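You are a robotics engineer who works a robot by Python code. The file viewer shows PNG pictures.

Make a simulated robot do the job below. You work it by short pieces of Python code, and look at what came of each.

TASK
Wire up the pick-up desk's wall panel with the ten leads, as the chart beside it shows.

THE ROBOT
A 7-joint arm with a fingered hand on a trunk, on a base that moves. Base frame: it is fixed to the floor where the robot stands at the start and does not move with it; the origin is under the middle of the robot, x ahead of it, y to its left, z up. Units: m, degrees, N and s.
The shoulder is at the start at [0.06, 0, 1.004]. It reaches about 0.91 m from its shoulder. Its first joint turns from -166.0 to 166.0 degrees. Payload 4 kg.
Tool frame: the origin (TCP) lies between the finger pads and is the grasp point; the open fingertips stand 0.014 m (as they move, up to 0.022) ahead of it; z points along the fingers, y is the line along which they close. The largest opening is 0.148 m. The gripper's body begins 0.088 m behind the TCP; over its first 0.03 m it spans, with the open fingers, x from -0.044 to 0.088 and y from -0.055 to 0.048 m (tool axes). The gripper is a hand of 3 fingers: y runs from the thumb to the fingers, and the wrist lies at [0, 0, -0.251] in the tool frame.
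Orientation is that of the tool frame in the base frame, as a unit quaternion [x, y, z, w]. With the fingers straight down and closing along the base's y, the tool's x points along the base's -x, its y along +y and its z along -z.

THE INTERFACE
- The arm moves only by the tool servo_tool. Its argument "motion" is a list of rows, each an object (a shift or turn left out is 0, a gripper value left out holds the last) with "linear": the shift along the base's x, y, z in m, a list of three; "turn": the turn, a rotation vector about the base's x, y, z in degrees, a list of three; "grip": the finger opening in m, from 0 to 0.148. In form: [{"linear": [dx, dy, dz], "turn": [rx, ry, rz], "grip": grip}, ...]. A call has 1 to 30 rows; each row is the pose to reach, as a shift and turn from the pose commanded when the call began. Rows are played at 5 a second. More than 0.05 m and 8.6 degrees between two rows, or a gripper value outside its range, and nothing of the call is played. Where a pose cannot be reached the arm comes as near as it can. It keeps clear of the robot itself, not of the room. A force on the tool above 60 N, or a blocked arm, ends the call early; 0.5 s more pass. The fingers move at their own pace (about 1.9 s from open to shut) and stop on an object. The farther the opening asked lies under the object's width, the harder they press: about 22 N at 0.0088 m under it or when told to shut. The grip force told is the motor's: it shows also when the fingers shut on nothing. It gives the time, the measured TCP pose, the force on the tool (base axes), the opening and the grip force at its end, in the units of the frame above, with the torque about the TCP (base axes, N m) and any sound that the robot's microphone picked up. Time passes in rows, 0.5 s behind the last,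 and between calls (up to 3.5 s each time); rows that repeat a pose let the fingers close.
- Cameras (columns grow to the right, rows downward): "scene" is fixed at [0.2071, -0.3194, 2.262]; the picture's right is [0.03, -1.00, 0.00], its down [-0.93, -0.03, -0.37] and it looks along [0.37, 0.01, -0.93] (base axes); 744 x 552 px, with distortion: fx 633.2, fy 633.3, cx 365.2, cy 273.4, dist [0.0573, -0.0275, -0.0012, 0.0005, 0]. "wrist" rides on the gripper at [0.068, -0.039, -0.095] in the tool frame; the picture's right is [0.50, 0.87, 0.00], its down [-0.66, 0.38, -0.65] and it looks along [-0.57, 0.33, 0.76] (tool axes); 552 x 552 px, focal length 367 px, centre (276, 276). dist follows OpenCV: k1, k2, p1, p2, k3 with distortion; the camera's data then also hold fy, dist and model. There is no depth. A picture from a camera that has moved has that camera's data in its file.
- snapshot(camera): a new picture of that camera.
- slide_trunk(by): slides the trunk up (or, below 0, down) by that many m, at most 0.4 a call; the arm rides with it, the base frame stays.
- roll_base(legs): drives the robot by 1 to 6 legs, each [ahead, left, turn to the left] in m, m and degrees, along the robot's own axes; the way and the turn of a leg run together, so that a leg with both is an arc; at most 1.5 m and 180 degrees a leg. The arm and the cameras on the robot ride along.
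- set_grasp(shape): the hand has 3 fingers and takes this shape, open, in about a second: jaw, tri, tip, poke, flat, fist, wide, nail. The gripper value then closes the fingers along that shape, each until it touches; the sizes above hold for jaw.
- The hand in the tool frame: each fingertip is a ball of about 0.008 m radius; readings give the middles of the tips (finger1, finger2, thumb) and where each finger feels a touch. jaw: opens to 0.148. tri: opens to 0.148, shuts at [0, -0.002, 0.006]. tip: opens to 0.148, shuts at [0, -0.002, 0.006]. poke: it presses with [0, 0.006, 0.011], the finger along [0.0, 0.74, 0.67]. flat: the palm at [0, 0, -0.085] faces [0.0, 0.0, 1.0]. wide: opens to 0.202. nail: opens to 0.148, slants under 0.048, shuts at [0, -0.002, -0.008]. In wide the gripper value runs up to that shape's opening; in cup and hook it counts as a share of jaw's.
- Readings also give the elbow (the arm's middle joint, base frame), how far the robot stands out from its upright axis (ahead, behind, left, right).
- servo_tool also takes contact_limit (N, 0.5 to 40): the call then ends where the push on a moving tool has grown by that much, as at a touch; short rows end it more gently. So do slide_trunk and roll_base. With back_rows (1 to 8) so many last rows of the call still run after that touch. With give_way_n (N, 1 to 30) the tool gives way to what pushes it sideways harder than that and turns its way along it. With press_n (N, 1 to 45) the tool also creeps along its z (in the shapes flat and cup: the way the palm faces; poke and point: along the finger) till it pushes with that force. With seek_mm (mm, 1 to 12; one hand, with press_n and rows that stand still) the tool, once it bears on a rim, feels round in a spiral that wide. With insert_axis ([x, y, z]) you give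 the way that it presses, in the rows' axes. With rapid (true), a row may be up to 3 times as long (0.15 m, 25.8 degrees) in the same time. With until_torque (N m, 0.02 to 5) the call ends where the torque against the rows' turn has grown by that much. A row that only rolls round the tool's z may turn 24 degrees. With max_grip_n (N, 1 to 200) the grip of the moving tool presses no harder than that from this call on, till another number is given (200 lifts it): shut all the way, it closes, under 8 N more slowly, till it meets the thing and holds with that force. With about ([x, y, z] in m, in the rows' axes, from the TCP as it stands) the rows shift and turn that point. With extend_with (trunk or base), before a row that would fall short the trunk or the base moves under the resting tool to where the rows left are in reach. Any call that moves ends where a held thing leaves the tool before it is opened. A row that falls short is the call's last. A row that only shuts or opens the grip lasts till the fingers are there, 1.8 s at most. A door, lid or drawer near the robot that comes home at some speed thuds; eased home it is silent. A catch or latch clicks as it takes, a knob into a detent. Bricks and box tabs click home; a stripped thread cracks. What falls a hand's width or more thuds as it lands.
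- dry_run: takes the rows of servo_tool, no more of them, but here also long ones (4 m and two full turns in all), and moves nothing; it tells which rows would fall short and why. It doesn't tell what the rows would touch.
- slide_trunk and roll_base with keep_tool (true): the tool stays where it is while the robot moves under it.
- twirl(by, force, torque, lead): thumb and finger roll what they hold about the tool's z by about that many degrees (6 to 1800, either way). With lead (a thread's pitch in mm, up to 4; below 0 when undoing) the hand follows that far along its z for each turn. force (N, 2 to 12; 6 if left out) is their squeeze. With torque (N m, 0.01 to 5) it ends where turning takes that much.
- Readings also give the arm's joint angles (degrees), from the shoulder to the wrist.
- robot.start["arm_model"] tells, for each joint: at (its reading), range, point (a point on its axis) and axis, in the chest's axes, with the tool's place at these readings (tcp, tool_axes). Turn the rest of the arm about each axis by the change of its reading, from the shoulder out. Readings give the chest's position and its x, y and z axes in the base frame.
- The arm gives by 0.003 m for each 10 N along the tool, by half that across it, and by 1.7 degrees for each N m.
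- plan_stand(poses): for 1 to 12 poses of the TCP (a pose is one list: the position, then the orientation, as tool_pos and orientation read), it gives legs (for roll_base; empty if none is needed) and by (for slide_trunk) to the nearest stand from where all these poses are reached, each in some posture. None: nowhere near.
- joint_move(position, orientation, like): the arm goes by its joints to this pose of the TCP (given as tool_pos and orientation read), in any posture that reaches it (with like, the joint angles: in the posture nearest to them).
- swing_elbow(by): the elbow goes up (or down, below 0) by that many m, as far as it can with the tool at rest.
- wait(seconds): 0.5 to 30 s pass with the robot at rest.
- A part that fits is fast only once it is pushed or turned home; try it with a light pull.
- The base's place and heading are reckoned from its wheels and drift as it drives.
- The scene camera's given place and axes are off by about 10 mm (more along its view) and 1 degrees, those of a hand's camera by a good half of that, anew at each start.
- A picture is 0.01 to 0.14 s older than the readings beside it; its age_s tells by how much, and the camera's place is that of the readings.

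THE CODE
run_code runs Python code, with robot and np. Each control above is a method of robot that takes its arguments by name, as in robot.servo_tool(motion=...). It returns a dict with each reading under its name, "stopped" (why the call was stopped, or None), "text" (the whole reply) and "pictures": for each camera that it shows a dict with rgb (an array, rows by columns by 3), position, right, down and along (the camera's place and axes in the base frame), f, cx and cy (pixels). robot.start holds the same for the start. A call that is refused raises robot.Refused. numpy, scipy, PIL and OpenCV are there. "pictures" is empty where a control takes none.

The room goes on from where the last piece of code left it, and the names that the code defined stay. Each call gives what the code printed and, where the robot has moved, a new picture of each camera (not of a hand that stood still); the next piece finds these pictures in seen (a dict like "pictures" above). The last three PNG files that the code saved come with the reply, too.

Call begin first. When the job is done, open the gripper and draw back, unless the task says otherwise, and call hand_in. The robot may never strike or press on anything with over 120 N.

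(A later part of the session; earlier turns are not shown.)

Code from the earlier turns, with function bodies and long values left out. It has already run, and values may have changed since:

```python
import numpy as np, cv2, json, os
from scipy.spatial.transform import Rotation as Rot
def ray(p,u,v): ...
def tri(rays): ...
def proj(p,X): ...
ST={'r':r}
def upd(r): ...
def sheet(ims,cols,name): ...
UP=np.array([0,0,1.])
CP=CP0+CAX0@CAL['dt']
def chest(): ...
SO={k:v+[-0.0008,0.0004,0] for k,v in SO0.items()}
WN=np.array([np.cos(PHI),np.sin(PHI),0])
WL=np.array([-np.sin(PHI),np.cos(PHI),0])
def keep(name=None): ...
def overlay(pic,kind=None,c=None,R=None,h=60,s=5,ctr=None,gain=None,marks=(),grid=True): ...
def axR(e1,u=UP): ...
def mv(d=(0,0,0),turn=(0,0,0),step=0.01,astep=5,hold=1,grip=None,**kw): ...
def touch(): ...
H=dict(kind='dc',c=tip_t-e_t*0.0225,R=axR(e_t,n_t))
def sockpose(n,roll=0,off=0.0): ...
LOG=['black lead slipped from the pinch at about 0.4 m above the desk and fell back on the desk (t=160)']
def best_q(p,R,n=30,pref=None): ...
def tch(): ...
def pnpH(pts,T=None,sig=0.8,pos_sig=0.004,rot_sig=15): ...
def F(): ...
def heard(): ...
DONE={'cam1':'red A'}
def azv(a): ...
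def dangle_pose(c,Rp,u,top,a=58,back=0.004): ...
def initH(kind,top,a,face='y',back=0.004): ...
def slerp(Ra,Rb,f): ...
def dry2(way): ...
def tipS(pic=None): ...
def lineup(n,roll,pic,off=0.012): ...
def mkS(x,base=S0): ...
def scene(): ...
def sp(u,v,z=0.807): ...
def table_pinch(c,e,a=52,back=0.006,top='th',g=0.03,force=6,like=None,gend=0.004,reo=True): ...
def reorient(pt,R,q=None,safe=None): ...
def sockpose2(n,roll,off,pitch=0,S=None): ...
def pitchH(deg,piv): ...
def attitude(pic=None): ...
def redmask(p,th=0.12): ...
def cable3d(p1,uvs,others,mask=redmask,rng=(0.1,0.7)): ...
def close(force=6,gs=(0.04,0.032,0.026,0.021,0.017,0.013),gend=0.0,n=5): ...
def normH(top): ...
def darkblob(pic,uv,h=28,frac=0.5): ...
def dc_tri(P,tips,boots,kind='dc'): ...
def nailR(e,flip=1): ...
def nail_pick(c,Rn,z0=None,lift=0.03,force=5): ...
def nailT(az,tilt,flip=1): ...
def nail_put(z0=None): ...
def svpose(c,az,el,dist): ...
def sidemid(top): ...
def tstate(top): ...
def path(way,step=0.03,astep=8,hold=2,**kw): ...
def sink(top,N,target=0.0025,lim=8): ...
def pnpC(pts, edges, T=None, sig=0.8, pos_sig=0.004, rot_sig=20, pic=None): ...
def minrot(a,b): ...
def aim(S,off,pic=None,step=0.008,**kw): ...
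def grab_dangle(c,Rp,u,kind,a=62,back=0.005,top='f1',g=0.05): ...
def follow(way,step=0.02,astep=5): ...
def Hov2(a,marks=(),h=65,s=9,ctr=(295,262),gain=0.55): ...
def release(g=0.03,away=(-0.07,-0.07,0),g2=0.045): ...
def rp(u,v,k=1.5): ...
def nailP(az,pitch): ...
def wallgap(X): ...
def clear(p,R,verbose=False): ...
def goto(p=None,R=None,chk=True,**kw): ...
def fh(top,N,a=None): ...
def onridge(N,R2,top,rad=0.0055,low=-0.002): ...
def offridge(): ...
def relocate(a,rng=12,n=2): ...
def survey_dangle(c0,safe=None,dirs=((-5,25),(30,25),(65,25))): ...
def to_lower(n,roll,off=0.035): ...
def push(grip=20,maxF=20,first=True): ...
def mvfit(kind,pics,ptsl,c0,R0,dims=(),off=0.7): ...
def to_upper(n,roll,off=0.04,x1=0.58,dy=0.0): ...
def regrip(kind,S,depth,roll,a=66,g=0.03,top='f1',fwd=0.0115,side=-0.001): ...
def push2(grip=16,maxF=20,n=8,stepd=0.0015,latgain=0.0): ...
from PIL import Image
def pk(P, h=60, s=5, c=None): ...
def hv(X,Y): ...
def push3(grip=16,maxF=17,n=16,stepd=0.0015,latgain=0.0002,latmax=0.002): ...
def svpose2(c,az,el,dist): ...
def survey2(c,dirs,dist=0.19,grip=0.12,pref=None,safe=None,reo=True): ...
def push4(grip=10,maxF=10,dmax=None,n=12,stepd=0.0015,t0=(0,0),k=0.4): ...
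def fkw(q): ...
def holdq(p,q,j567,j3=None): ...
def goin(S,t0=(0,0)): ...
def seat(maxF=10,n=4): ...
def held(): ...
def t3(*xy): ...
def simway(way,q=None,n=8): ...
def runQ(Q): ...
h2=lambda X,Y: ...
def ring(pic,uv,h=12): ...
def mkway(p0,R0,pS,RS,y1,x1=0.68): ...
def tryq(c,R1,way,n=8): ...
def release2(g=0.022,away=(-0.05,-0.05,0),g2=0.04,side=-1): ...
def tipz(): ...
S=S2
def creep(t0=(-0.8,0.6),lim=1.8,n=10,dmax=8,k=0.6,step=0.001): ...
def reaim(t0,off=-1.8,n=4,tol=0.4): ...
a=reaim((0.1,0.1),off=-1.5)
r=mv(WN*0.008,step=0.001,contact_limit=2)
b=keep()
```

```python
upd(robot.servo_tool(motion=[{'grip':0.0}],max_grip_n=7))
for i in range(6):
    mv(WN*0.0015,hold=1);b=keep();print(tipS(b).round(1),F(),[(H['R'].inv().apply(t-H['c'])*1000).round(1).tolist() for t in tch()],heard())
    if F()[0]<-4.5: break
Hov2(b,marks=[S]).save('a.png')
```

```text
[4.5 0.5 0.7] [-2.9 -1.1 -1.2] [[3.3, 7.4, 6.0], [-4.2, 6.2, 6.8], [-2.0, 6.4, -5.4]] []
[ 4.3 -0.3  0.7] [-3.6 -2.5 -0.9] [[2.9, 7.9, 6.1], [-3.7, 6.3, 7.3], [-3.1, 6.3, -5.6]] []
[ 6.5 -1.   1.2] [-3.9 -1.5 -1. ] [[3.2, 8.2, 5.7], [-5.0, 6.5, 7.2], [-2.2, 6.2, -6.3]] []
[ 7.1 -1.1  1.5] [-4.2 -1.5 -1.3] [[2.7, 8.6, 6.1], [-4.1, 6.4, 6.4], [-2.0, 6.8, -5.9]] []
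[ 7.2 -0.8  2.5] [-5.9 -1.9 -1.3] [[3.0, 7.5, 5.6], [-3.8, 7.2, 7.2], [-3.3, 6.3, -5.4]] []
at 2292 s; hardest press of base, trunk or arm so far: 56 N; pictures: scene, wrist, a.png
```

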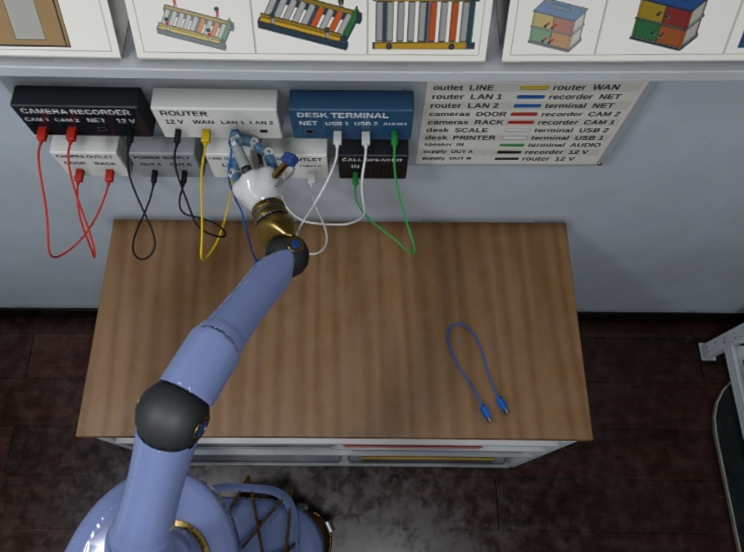

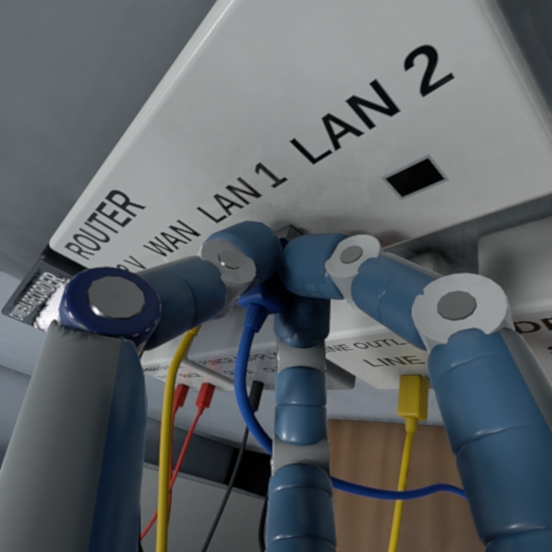

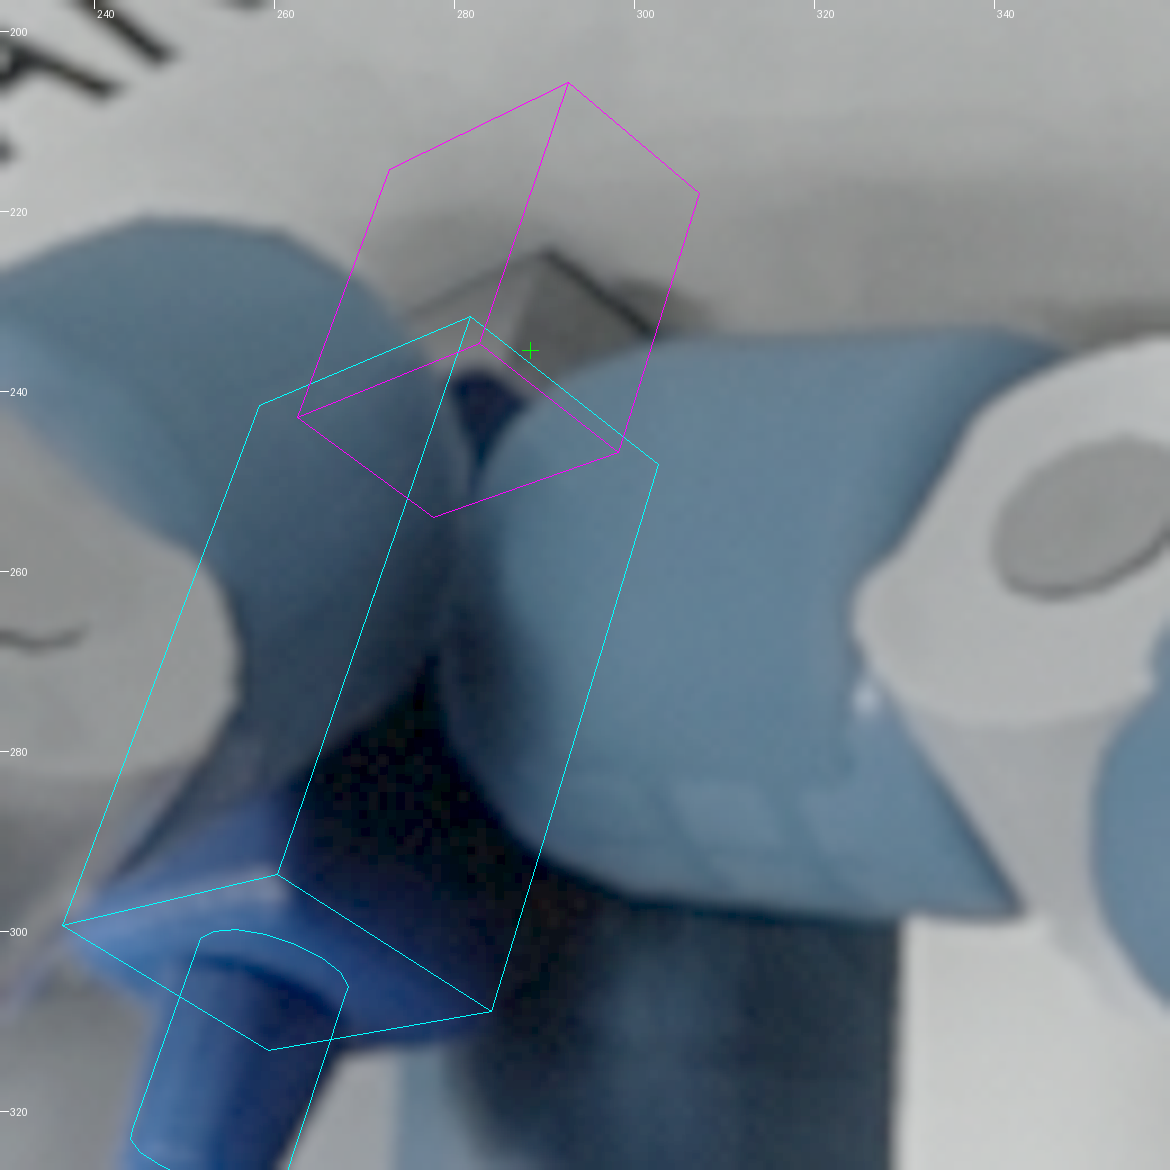

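```python
mv(-WN*0.0022-UP*0.001,hold=1);print(F(),tipS().round(1))
upd(robot.servo_tool(motion=[{'grip':g,'linear':[float(x) for x in -WN*0.001*i]} for g,i in ((0.018,0),(0.022,1),(0.026,3),(0.028,4),(0.028,4))],max_grip_n=200));touch()
j=keep()
k=regrip('rj',S,0.0055,180,a=64,g=0.03,top='f1',fwd=0.0105,side=-0.002);touch()
sheet([overlay(j,ctr=(295,262),h=75,s=6,gain=0.55),Hov2(k,h=75,s=6,marks=[S])],2,'a.png')
```

```text
[-3.6 -1.4  0.3] [ 6.8 -1.1  1.4]
tips [[0.0192, 0.0117, 0.0067], [-0.0186, 0.0107, 0.0058], [-0.0001, -0.0218, 0.0069]] touch None gap 0.0275 gf 0.0 F [0.3, 0.9, 0.0] None stop None
None
None
tips [[0.0181, 0.0102, 0.0055], [-0.0178, 0.0101, 0.0056], [0.0003, -0.0202, 0.006]] touch None gap 0.0247 gf 0.1 F [0.7, -0.2, -0.3] [0.09, 0.28, 0.26] stop None
at 2298 s; hardest press of base, trunk or arm so far: 56 N; pictures: scene, wrist, a.png
```

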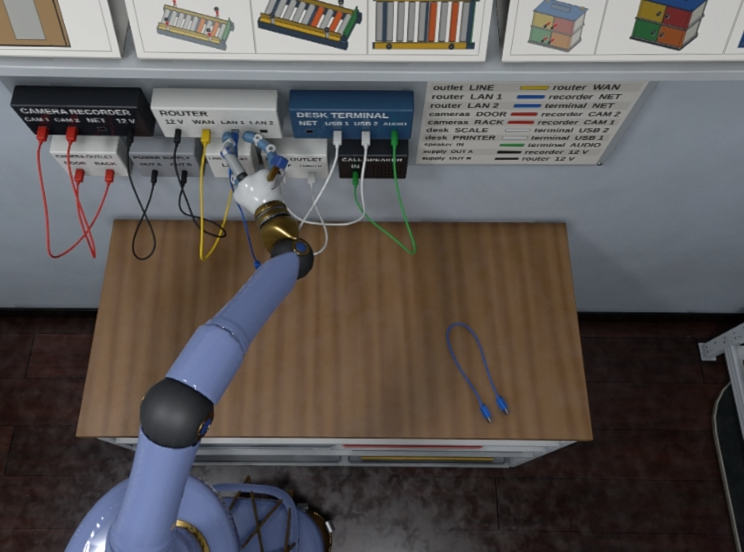

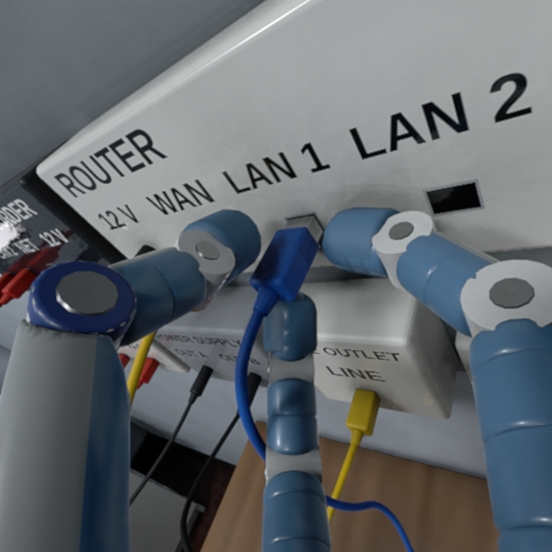

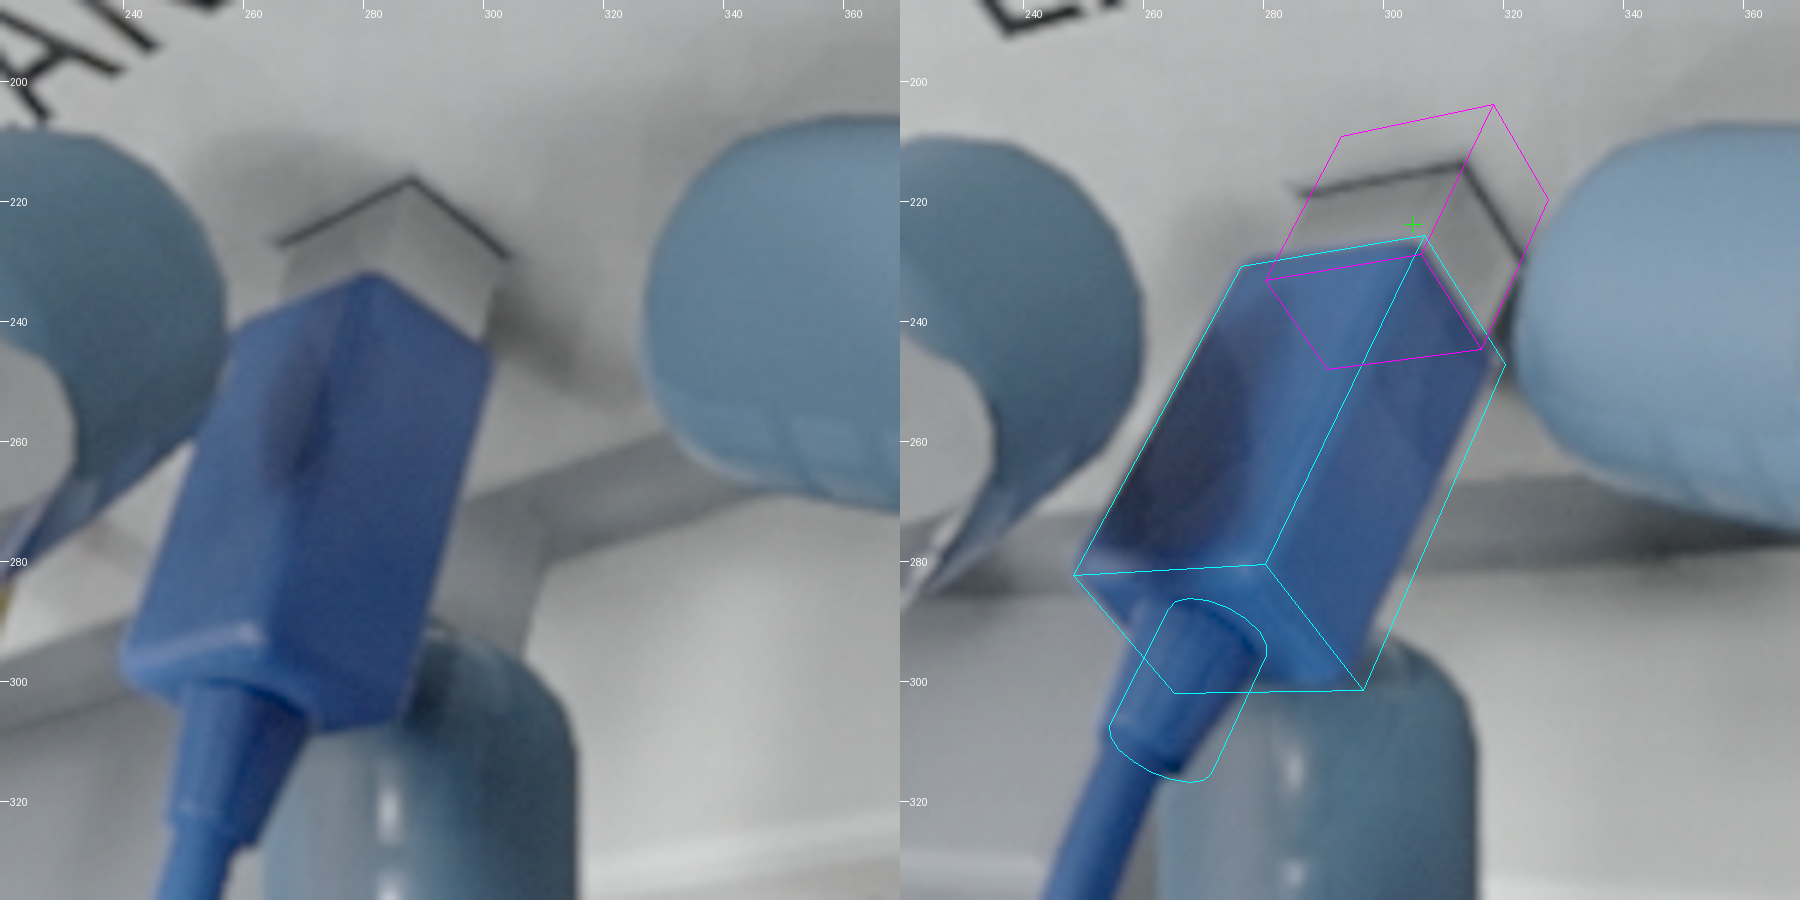

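```python
close(8);print([(H['R'].inv().apply(t-H['c'])*1000).round(1).tolist() for t in tch()])
ok,b=push4(grip=15,maxF=17,t0=(0,0),n=16,dmax=18,k=0.3)
print(ok);Hov2(b,marks=[S]).save('a.png')
```

```text
tips [[0.0089, 0.0059, 0.0034], [-0.0112, 0.0089, 0.0042], [0.0002, -0.0139, 0.0037]] touch [[0.0045, 0.0019, 0.0068], [-0.0077, 0.0018, 0.0037], [-0.0028, -0.009, 0.0033]] gap 0.0195 gf 6.0 F [-1.5, 0.0, 0.1] [-0.51, 0.08, -0.12] stop None
[[-0.3, 7.8, -0.6], [-7.8, -0.4, 5.4], [-8.6, -1.3, -6.4]]
start [ 4.9 -1.4  0.3] [-1.3 -0.5  0.1]
0 [ 5.2 -1.7  0.3] [-4.  -2.5  0.1] 15.0 []  [[3.8, 4.5, 8.2], [-7.6, 2.9, 3.6], [-2.1, -8.2, 4.1]]
1 [ 6.3 -1.2 -0.8] [-6.5 -3.3 -0.2] 14.7 []  [[4.8, 3.7, 9.3], [-7.7, 3.1, 4.0], [-2.8, -7.9, 3.7]]
2 [ 6.7 -1.2 -0.6] [-7.7 -3.5 -0.2] 14.9 []  [[4.9, 3.9, 9.1], [-7.9, 3.1, 4.2], [-3.0, -7.5, 3.9]]
3 [ 7.3 -1.6  0.5] [-11.7  -3.9   0. ] 15.2 []  [[4.4, 4.2, 8.9], [-7.9, 2.7, 4.1], [-3.2, -8.2, 4.1]]
4 [ 7.8 -1.5  0.3] [-13.2  -5.1   0.8] 15.1 []  [[3.8, 3.2, 9.6], [-7.5, 3.6, 4.2], [-1.9, -8.0, 4.3]]
5 [11.  -1.9 -0.1] [-10.2  -5.   -0.1] 15.2 ['heard: snap']  [[3.9, 3.9, 9.7], [-8.3, 3.4, 3.6], [-2.7, -8.0, 4.4]]
seated [11.2 -1.7 -0.1] [-4.7 -4.  -0.2]
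True
at 2306 s; hardest press of base, trunk or arm so far: 56 N; pictures: scene, wrist, a.png
```

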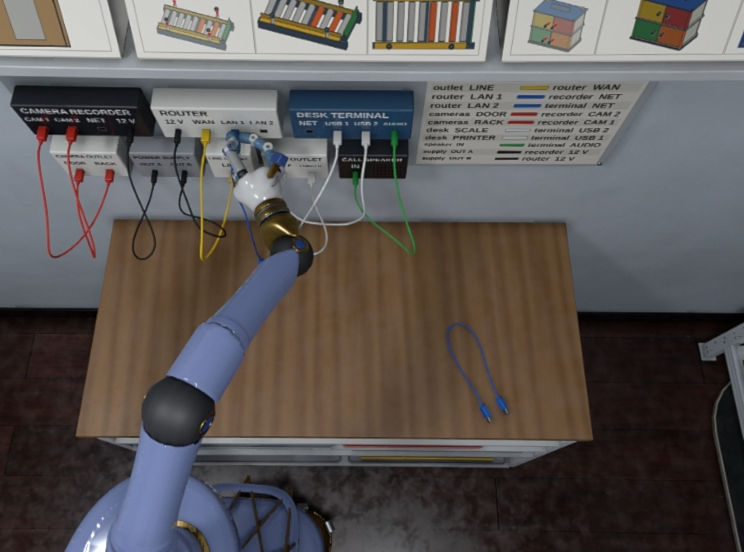

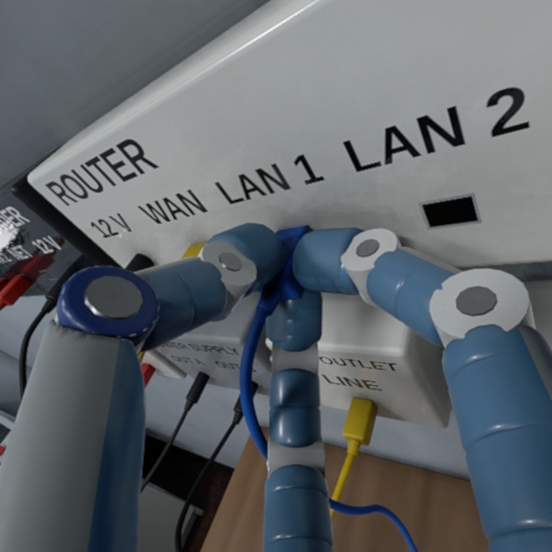

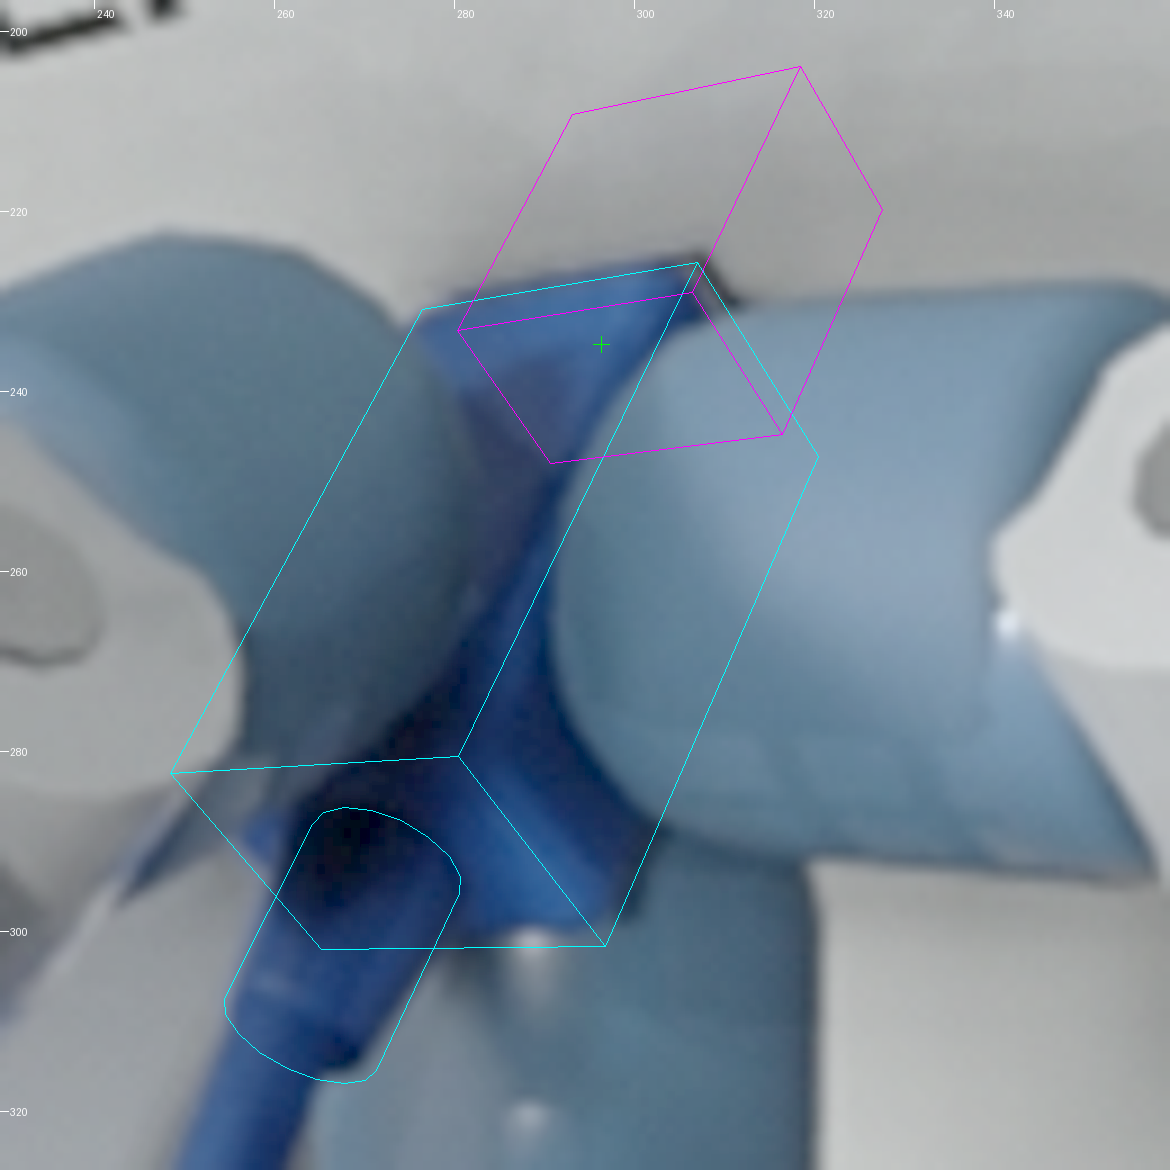

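```python
seat(11);DONE['lan1']='blue1'
LOG.append('blue1 nose caught on LAN1 rim at first try, pressed face ~16 N')
j,k=release2(g=0.023,away=(-0.07,-0.03,0.01))
sheet([overlay(j,ctr=proj(j,S),h=75,s=6,gain=0.6),overlay(k,ctr=proj(k,S),h=50,s=9,gain=0.6)],2,'a.png')
```

```text
[11.4 -1.8 -0. ] [-6.7 -3.6  1.3] []
[12.  -1.1  0.7] [-9.2 -4.8  0.7] []
[12.6 -2.2  0. ] [-11.9  -4.   -0.2] []
eased [-3.8 -3.9 -0.1]
open [-0.1 -0.5  0. ] None
withdrawn None []
at 2316 s; hardest press of base, trunk or arm so far: 56 N; pictures: scene, wrist, a.png
```

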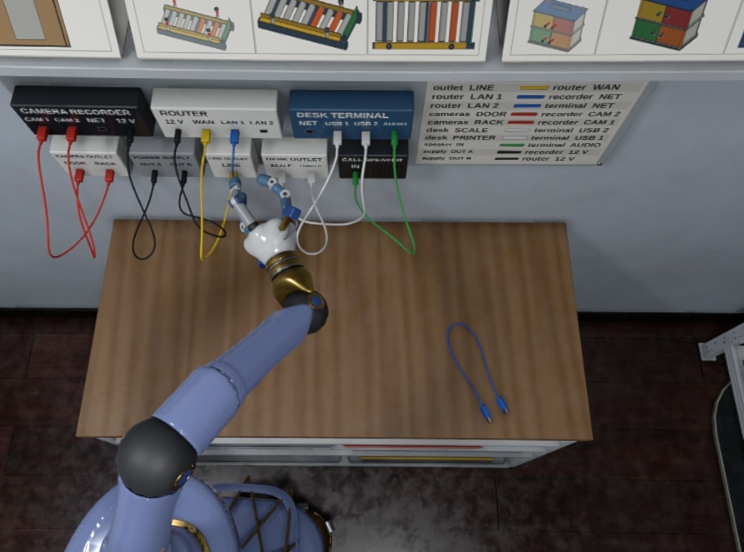

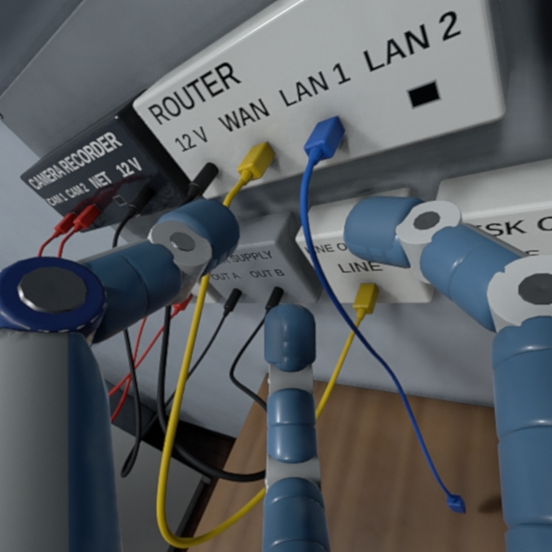

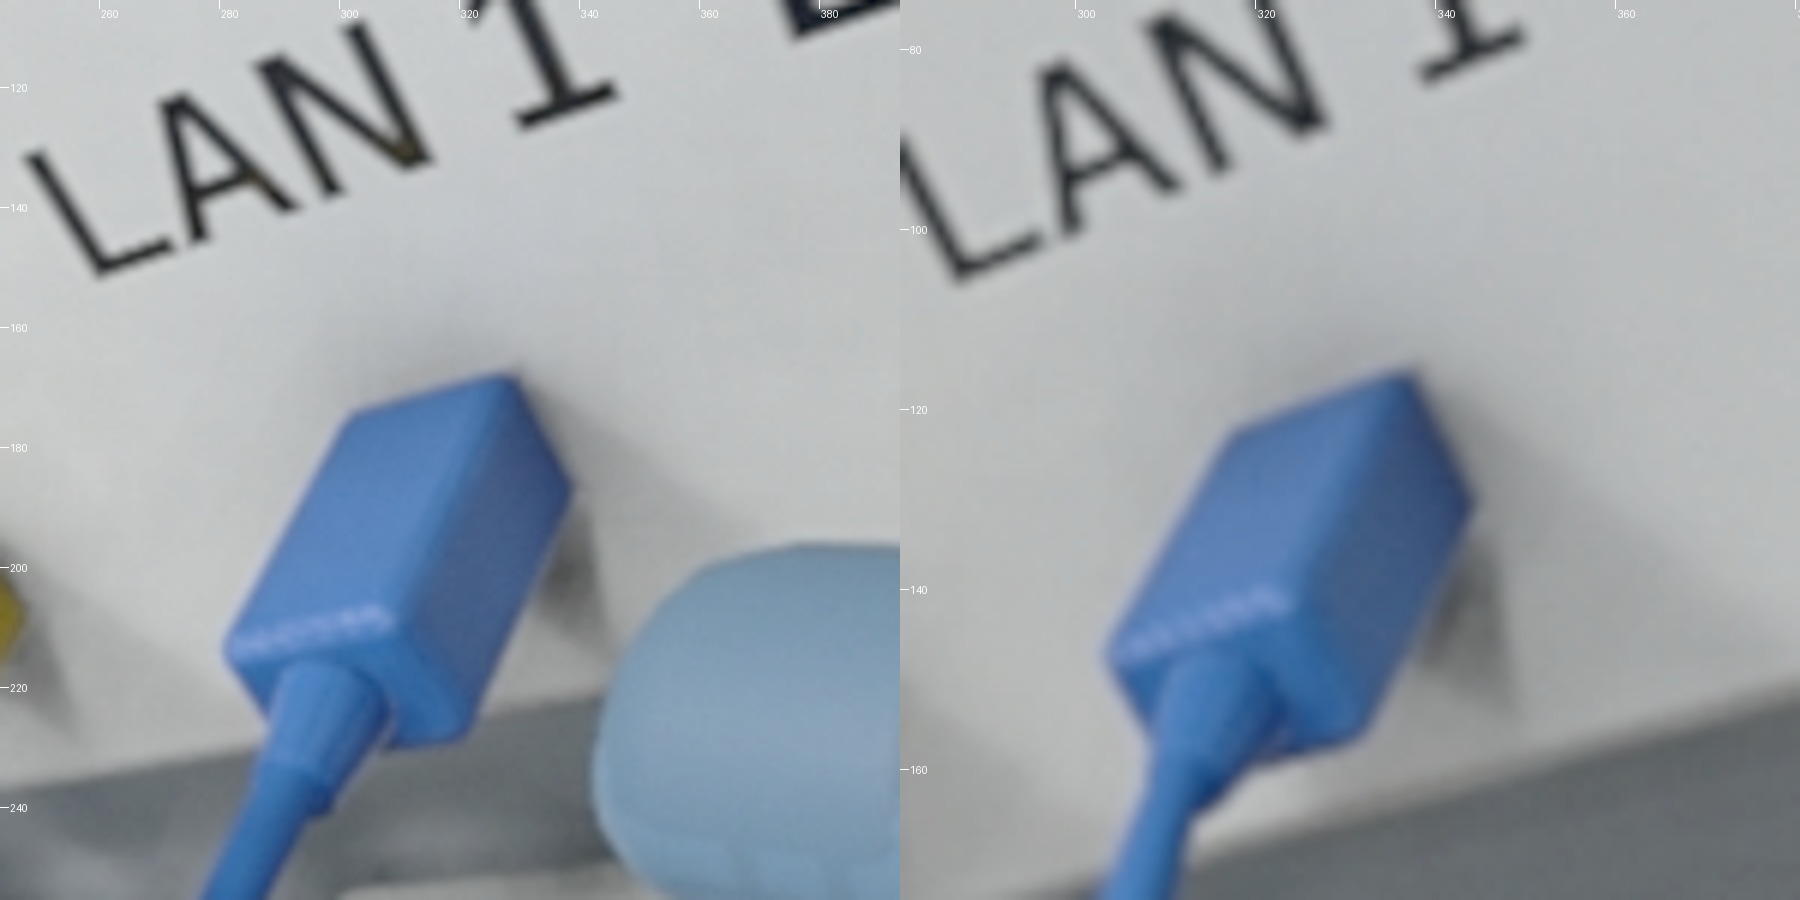

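```python
k0=k
goto([0.56,-0.10,1.30],grip=0.09)
sc=scene();Image.fromarray(sc['rgb'][60:400,100:440]).resize((1360,1360),Image.BICUBIC).save('a.png')
```

```text
at 2319 s; hardest press of base, trunk or arm so far: 56 N; pictures: scene, wrist, a.png
```

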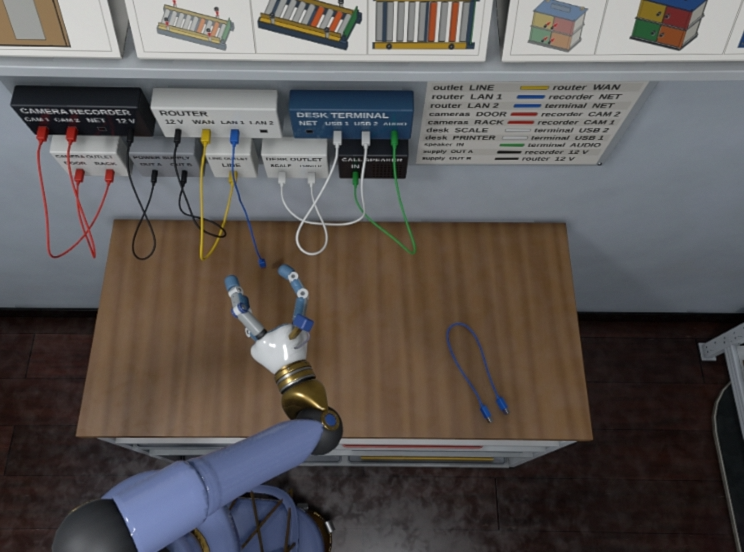

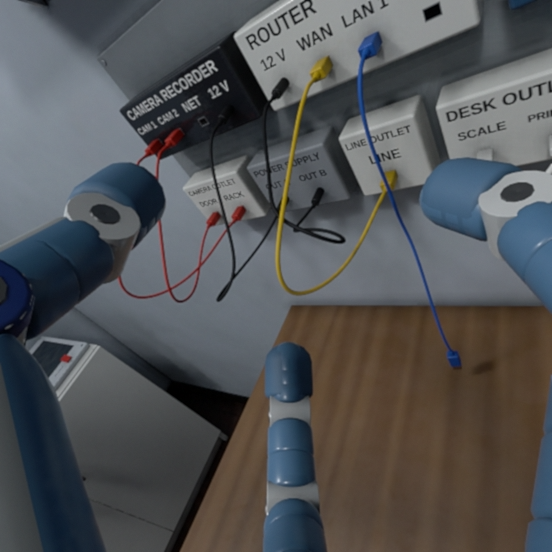

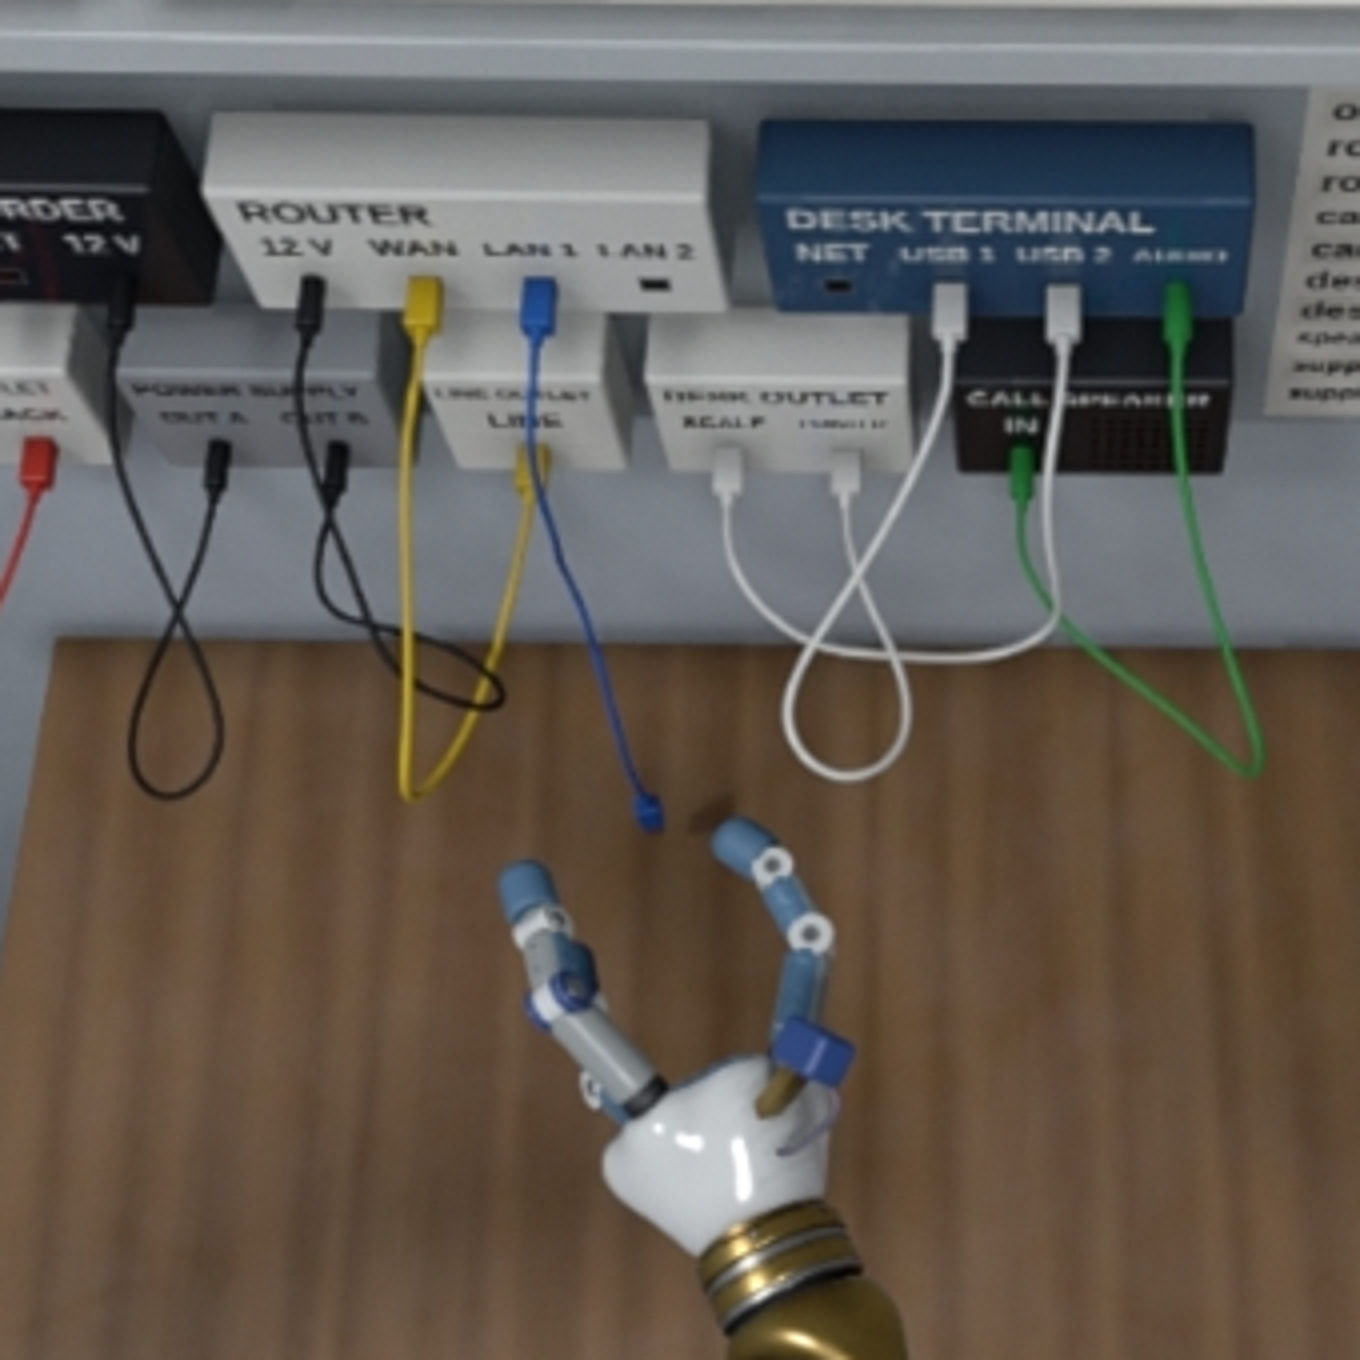

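```python
k=keep()
c0=tri([ray(k0,457,503),ray(k,454,359),ray(sc,100+650/4-0.5,60+812/4-0.5)]);print(c0)
print(chest()[0],ST['r']['joint angles'])
for az,el in ((-15,26),(15,26),(45,24)):
    p,R=svpose(c0,az,el,0.23);print(p,R.apply([0,0,1]).round(2),best_q(p,R,pref=[0,40,0,100,0,30,-60]),clear(p,R))
print(SO['rnet'],SO['r12'],SO['cam2'],SO['lan1'])
```

```text
(array([ 0.7767, -0.01  ,  0.8622]), [0.0019634458507591327, 0.0016369653463261357, 0.0032509093079448243])
[0.0573 0.0372 1.1461] [43.8, 7.0, -9.1, 121.4, 95.7, 84.7, 21.1]
Traceback (most recent call last):
  File "code352", line 5, in <module>
    p,R=svpose(c0,az,el,0.23);print(p,R.apply([0,0,1]).round(2),best_q(p,R,pref=[0,40,0,100,0,30,-60]),clear(p,R))
                                                                ~~~~~~^^^^^^^^^^^^^^^^^^^^^^^^^^^^^^^^
  File "code47", line 3, in best_q
    L=iks(p,R,n)
  File "code16", line 32, in iks
    q,e,P=ik(p,R,np.clip(q0,RNG[:,0],RNG[:,1]),c)
          ~~^^^^^^^^^^^^^^^^^^^^^^^^^^^^^^^^^^^^^
  File "code16", line 17, in ik
    pt=C.T@(np.array(p)-c);Rt=C.T@R.as_matrix();q=np.array(q0,float)
       ~~~^^~~~~~~~~~~~~~~
ValueError: matmul: Input operand 1 has a mismatch in its core dimension 0, with gufunc signature (n?,k),(k,m?)->(n?,m?) (size 2 is different from 3)
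at 2319 s; hardest press of base, trunk or arm so far: 56 N; pictures: none, as the robot has not moved
```

```python
c0=c0[0]
for az,el in ((-25,26),(5,26),(35,24)):
    p,R=svpose(c0,az,el,0.23);print(p,R.apply([0,0,1]).round(2),best_q(p,R,pref=[0,40,0,100,0,30,-60]),clear(p,R),p+R.apply([0,0,-0.251]))
print(SO['rnet'],SO['r12'],SO['cam2'],SO['lan1'])
```

```text
[0.6904 0.0362 0.9122] [ 0.35 -0.17 -0.92] [-12.0833  43.0747 -13.1613  98.4316  -8.1031  19.7075 -22.005 ] 0.1327131081582357 [0.6022 0.0779 1.1435]
[ 0.6788 -0.0131  0.9122] [ 0.39  0.03 -0.92] [ 14.0424  40.3008   5.8001 102.9425   4.7428  14.605  -77.8031] 0.1327131081582357 [ 0.5816 -0.0211  1.1435]
[ 0.6921 -0.0626  0.9088] [ 0.35  0.24 -0.91] [  33.606    48.1956   18.792    91.1325   13.4308   28.2354 -126.7984] 0.12543717230418197 [ 0.6053 -0.1227  1.1365]
[0.8438 0.2307 1.2807] [0.8487 0.1789 1.2807] [0.8389 0.2828 1.2807] [ 0.8665 -0.0103  1.2807]
at 2319 s; hardest press of base, trunk or arm so far: 56 N; pictures: none, as the robot has not moved
```

```python
goto([0.52,-0.08,1.12])
upd(robot.slide_trunk(by=-0.08))
P=survey_dangle(c0,safe=[0.52,-0.04,1.0],dirs=((-25,20),(5,20),(35,20)))
h,s=40,8
sheet([overlay(p,ctr=proj(p,c0),h=h,s=s) for p in P],3,'a.png');f=pk(P,h,s,c=c0)
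```

```text
J [-30.5, -2.2, -37.5, 132.5, -27.1, 24.5, -17.9] 
stop None pos [0.6908, -0.0651, 0.9011] q [-0.041, 0.967, 0.133, 0.214] F [0.2, 0.6, -0.3] gap 0.0989 gf 0.0 J [49.5, 44.8, 39.7, 93.4, -6.0, 31.5, -111.4]
at 2333 s; hardest press of base, trunk or arm so far: 56 N; pictures: scene, wrist, a.png
```

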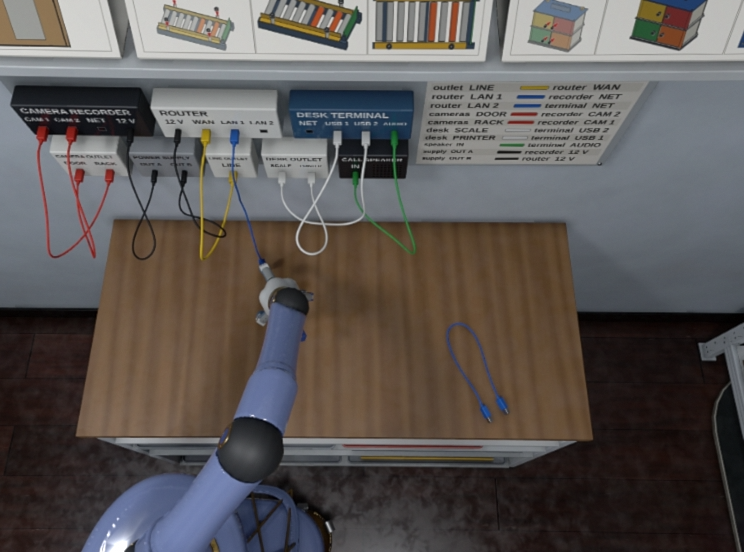

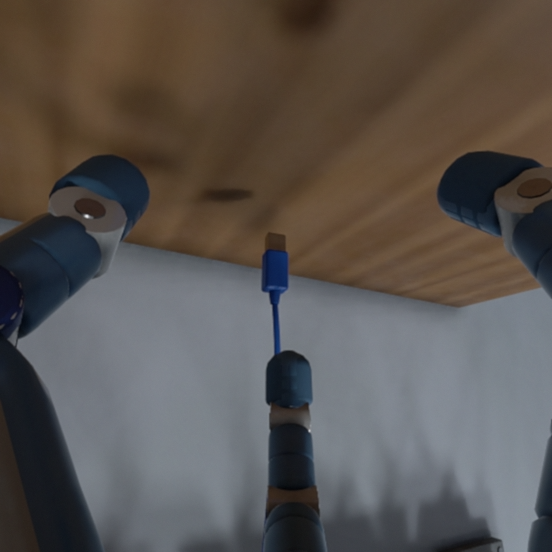

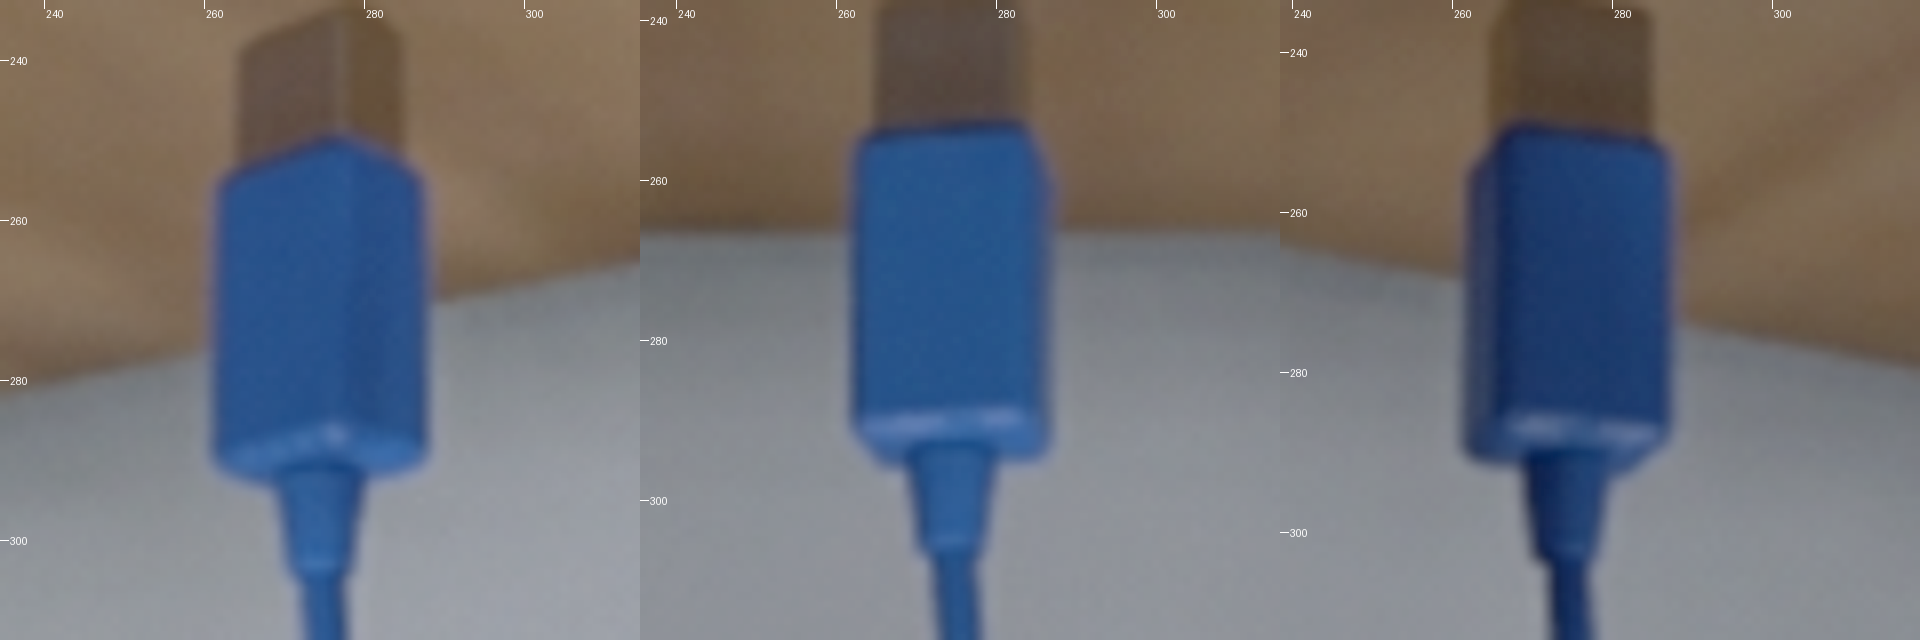

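```python
D=[{'f--':(220,185),'f+-':(340,138),'f++':(422,182),'r--':(214,465),'r+-':(335,432),'r++':(428,455),'boot':(320,574)},
{'f--':(858,138),'f+-':(1025,122),'r--':(855,425),'r+-':(1022,412),'r++':(1048,450),'boot':(950,550)},
{'f--':(1505,125),'f+-':(1668,150),'f-+':(1472,175),'r--':(1508,422),'r+-':(1668,432),'r-+':(1465,455),'boot':(1565,558)}]
pts=[{k:f(i,*v) for k,v in d.items()} for i,d in enumerate(D)]
e0=-UP;y0=azv(105);R0=Rot.from_matrix(np.array([e0,y0,np.cross(e0,y0)]).T)
c,Rp=mvfit('rj',P,pts,c0,R0)
sheet([overlay(p,'rj',c,Rp,ctr=proj(p,c0),h=h,s=s) for p in P],3,'a.png')
u=-Rp.apply([0,0,1]);print(u, axR(WN,UP).as_matrix().round(2))
def rollway(R0,RS,pts,fr,side):
    rv=(RS*R0.inv()).as_rotvec();ang=np.linalg.norm(rv);ax=rv/ang
    if ((Rot.from_rotvec(rv/2)*R0*H['R']).apply([1,0,0])@WL)*side<0: ang=ang-2*np.pi
    print('total turn',np.degrees(ang))
    return [(np.array(p,float),Rot.from_rotvec(ax*ang*t)*R0) for p,t in zip(pts,fr)]
for top in ('f1','th'):
    pg,Rg=dangle_pose(c,Rp,u,top,a=62,back=0.005)
    initH('rj',top,62,face='z')
    pS,RS=sockpose('rnet',0,0.035);print(top,pS,RS.apply([0,0,1]).round(2),'cam',(pS+RS.apply(CP)).round(3),clear(pg,Rg))
    way=rollway(Rg,RS,[(0.66,-0.03,0.93),(0.58,-0.04,1.10),(0.58,-0.03,1.30),(0.64,0.08,1.38),(0.74,0.22,1.35),pS,pS+WN*0.05],[0,0.25,0.55,0.8,1,1,1],1)
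    tryq(pg,Rg,way)
```

```text
c [ 0.779  -0.0114  0.8599] e [ 0.011  0.005 -1.   ] az 21.8 y [-0.292  0.957  0.001] rms 0.63 max 1.7 {}
[-0.9565 -0.2915 -0.0123] [[ 1.   -0.09  0.  ]
 [ 0.09  1.    0.  ]
 [ 0.    0.    1.  ]]
f1 [0.777  0.2244 1.2874] [ 0.88  0.08 -0.47] cam [0.709 0.291 1.361] 0.09984839519688274
total turn -188.07914439224808
[  -3.   51.  -24.   80. -125.  -36.   -4.] [129. -59.  77.  59. -90. -56. 170.] 0.2067 31 110
[  -2.   50.  -21.   80. -127.  -35.   -3.] [129. -59.  77.  59. -90. -56. 170.] 0.2067 30 110
[  25.   51.   22.   80.   -8.   26. -143.] [131. -48.  99.  55.  64.  46.  44.] 0.0002 21 110
[  24.   50.   21.   80.   -6.   26. -144.] [131. -46. 103.  55.  59.  44.  46.] 0.0002 21 110
[  24.   50.   21.   80.   -6.   26. -144.] [131. -46. 104.  55.  59.  44.  46.] 0.0002 21 110
[  21.   49.   16.   80.    3.   26. -151.] [  6.  35.  47.  55. -61.  45. 101.] 0.0002 21 110
[  21.   49.   15.   80.    4.   26. -151.] [  6.  35.  47.  55. -60.  45. 101.] 0.0002 21 110
[  19.   49.   13.   80.    8.   26. -154.] [  5.  34.  43.  55. -58.  44. 100.] 0.0002 21 110
th [0.777  0.2244 1.2874] [ 0.88  0.08 -0.47] cam [0.726 0.152 1.369] 0.09568903119895047
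total turn -188.0791443922481
[ 13.  49.   3.  80.  23.  27. -45.] [-47.  42. -68.  55.  49.  41. 169.] 0.023 23 110
[  3.  49. -13.  80.  43.  31. -58.] [-47.  42. -68.  55.  49.  41. 169.] 0.0153 27 110
[ 16.  49.   7.  80.  16.  26. -40.] [-47.  42. -68.  55.  49.  41. 169.] 0.0248 22 110
[ -4.  51. -24.  80.  56.  36. -65.] [-47.  42. -68.  55.  49.  41. 169.] 0.0096 32 110
[  3.  49. -13.  80.  43.  31. -58.] [-47.  42. -68.  55.  49.  41. 169.] 0.0153 27 110
[ 23.  50.  19.  80.  -2.  26. -27.] [133. -42. 111.  55.  51.  41. 169.] 0.0002 21 110
[ 20.  49.  15.  80.   5.  26. -32.] [-47.  42. -68.  55.  49.  41. 169.] 0.0266 21 110
[ -4.  51. -24.  80.  56.  36. -65.] [-47.  42. -68.  55.  49.  41. 169.] 0.0097 32 110
at 2333 s; hardest press of base, trunk or arm so far: 56 N; pictures: a.png
```

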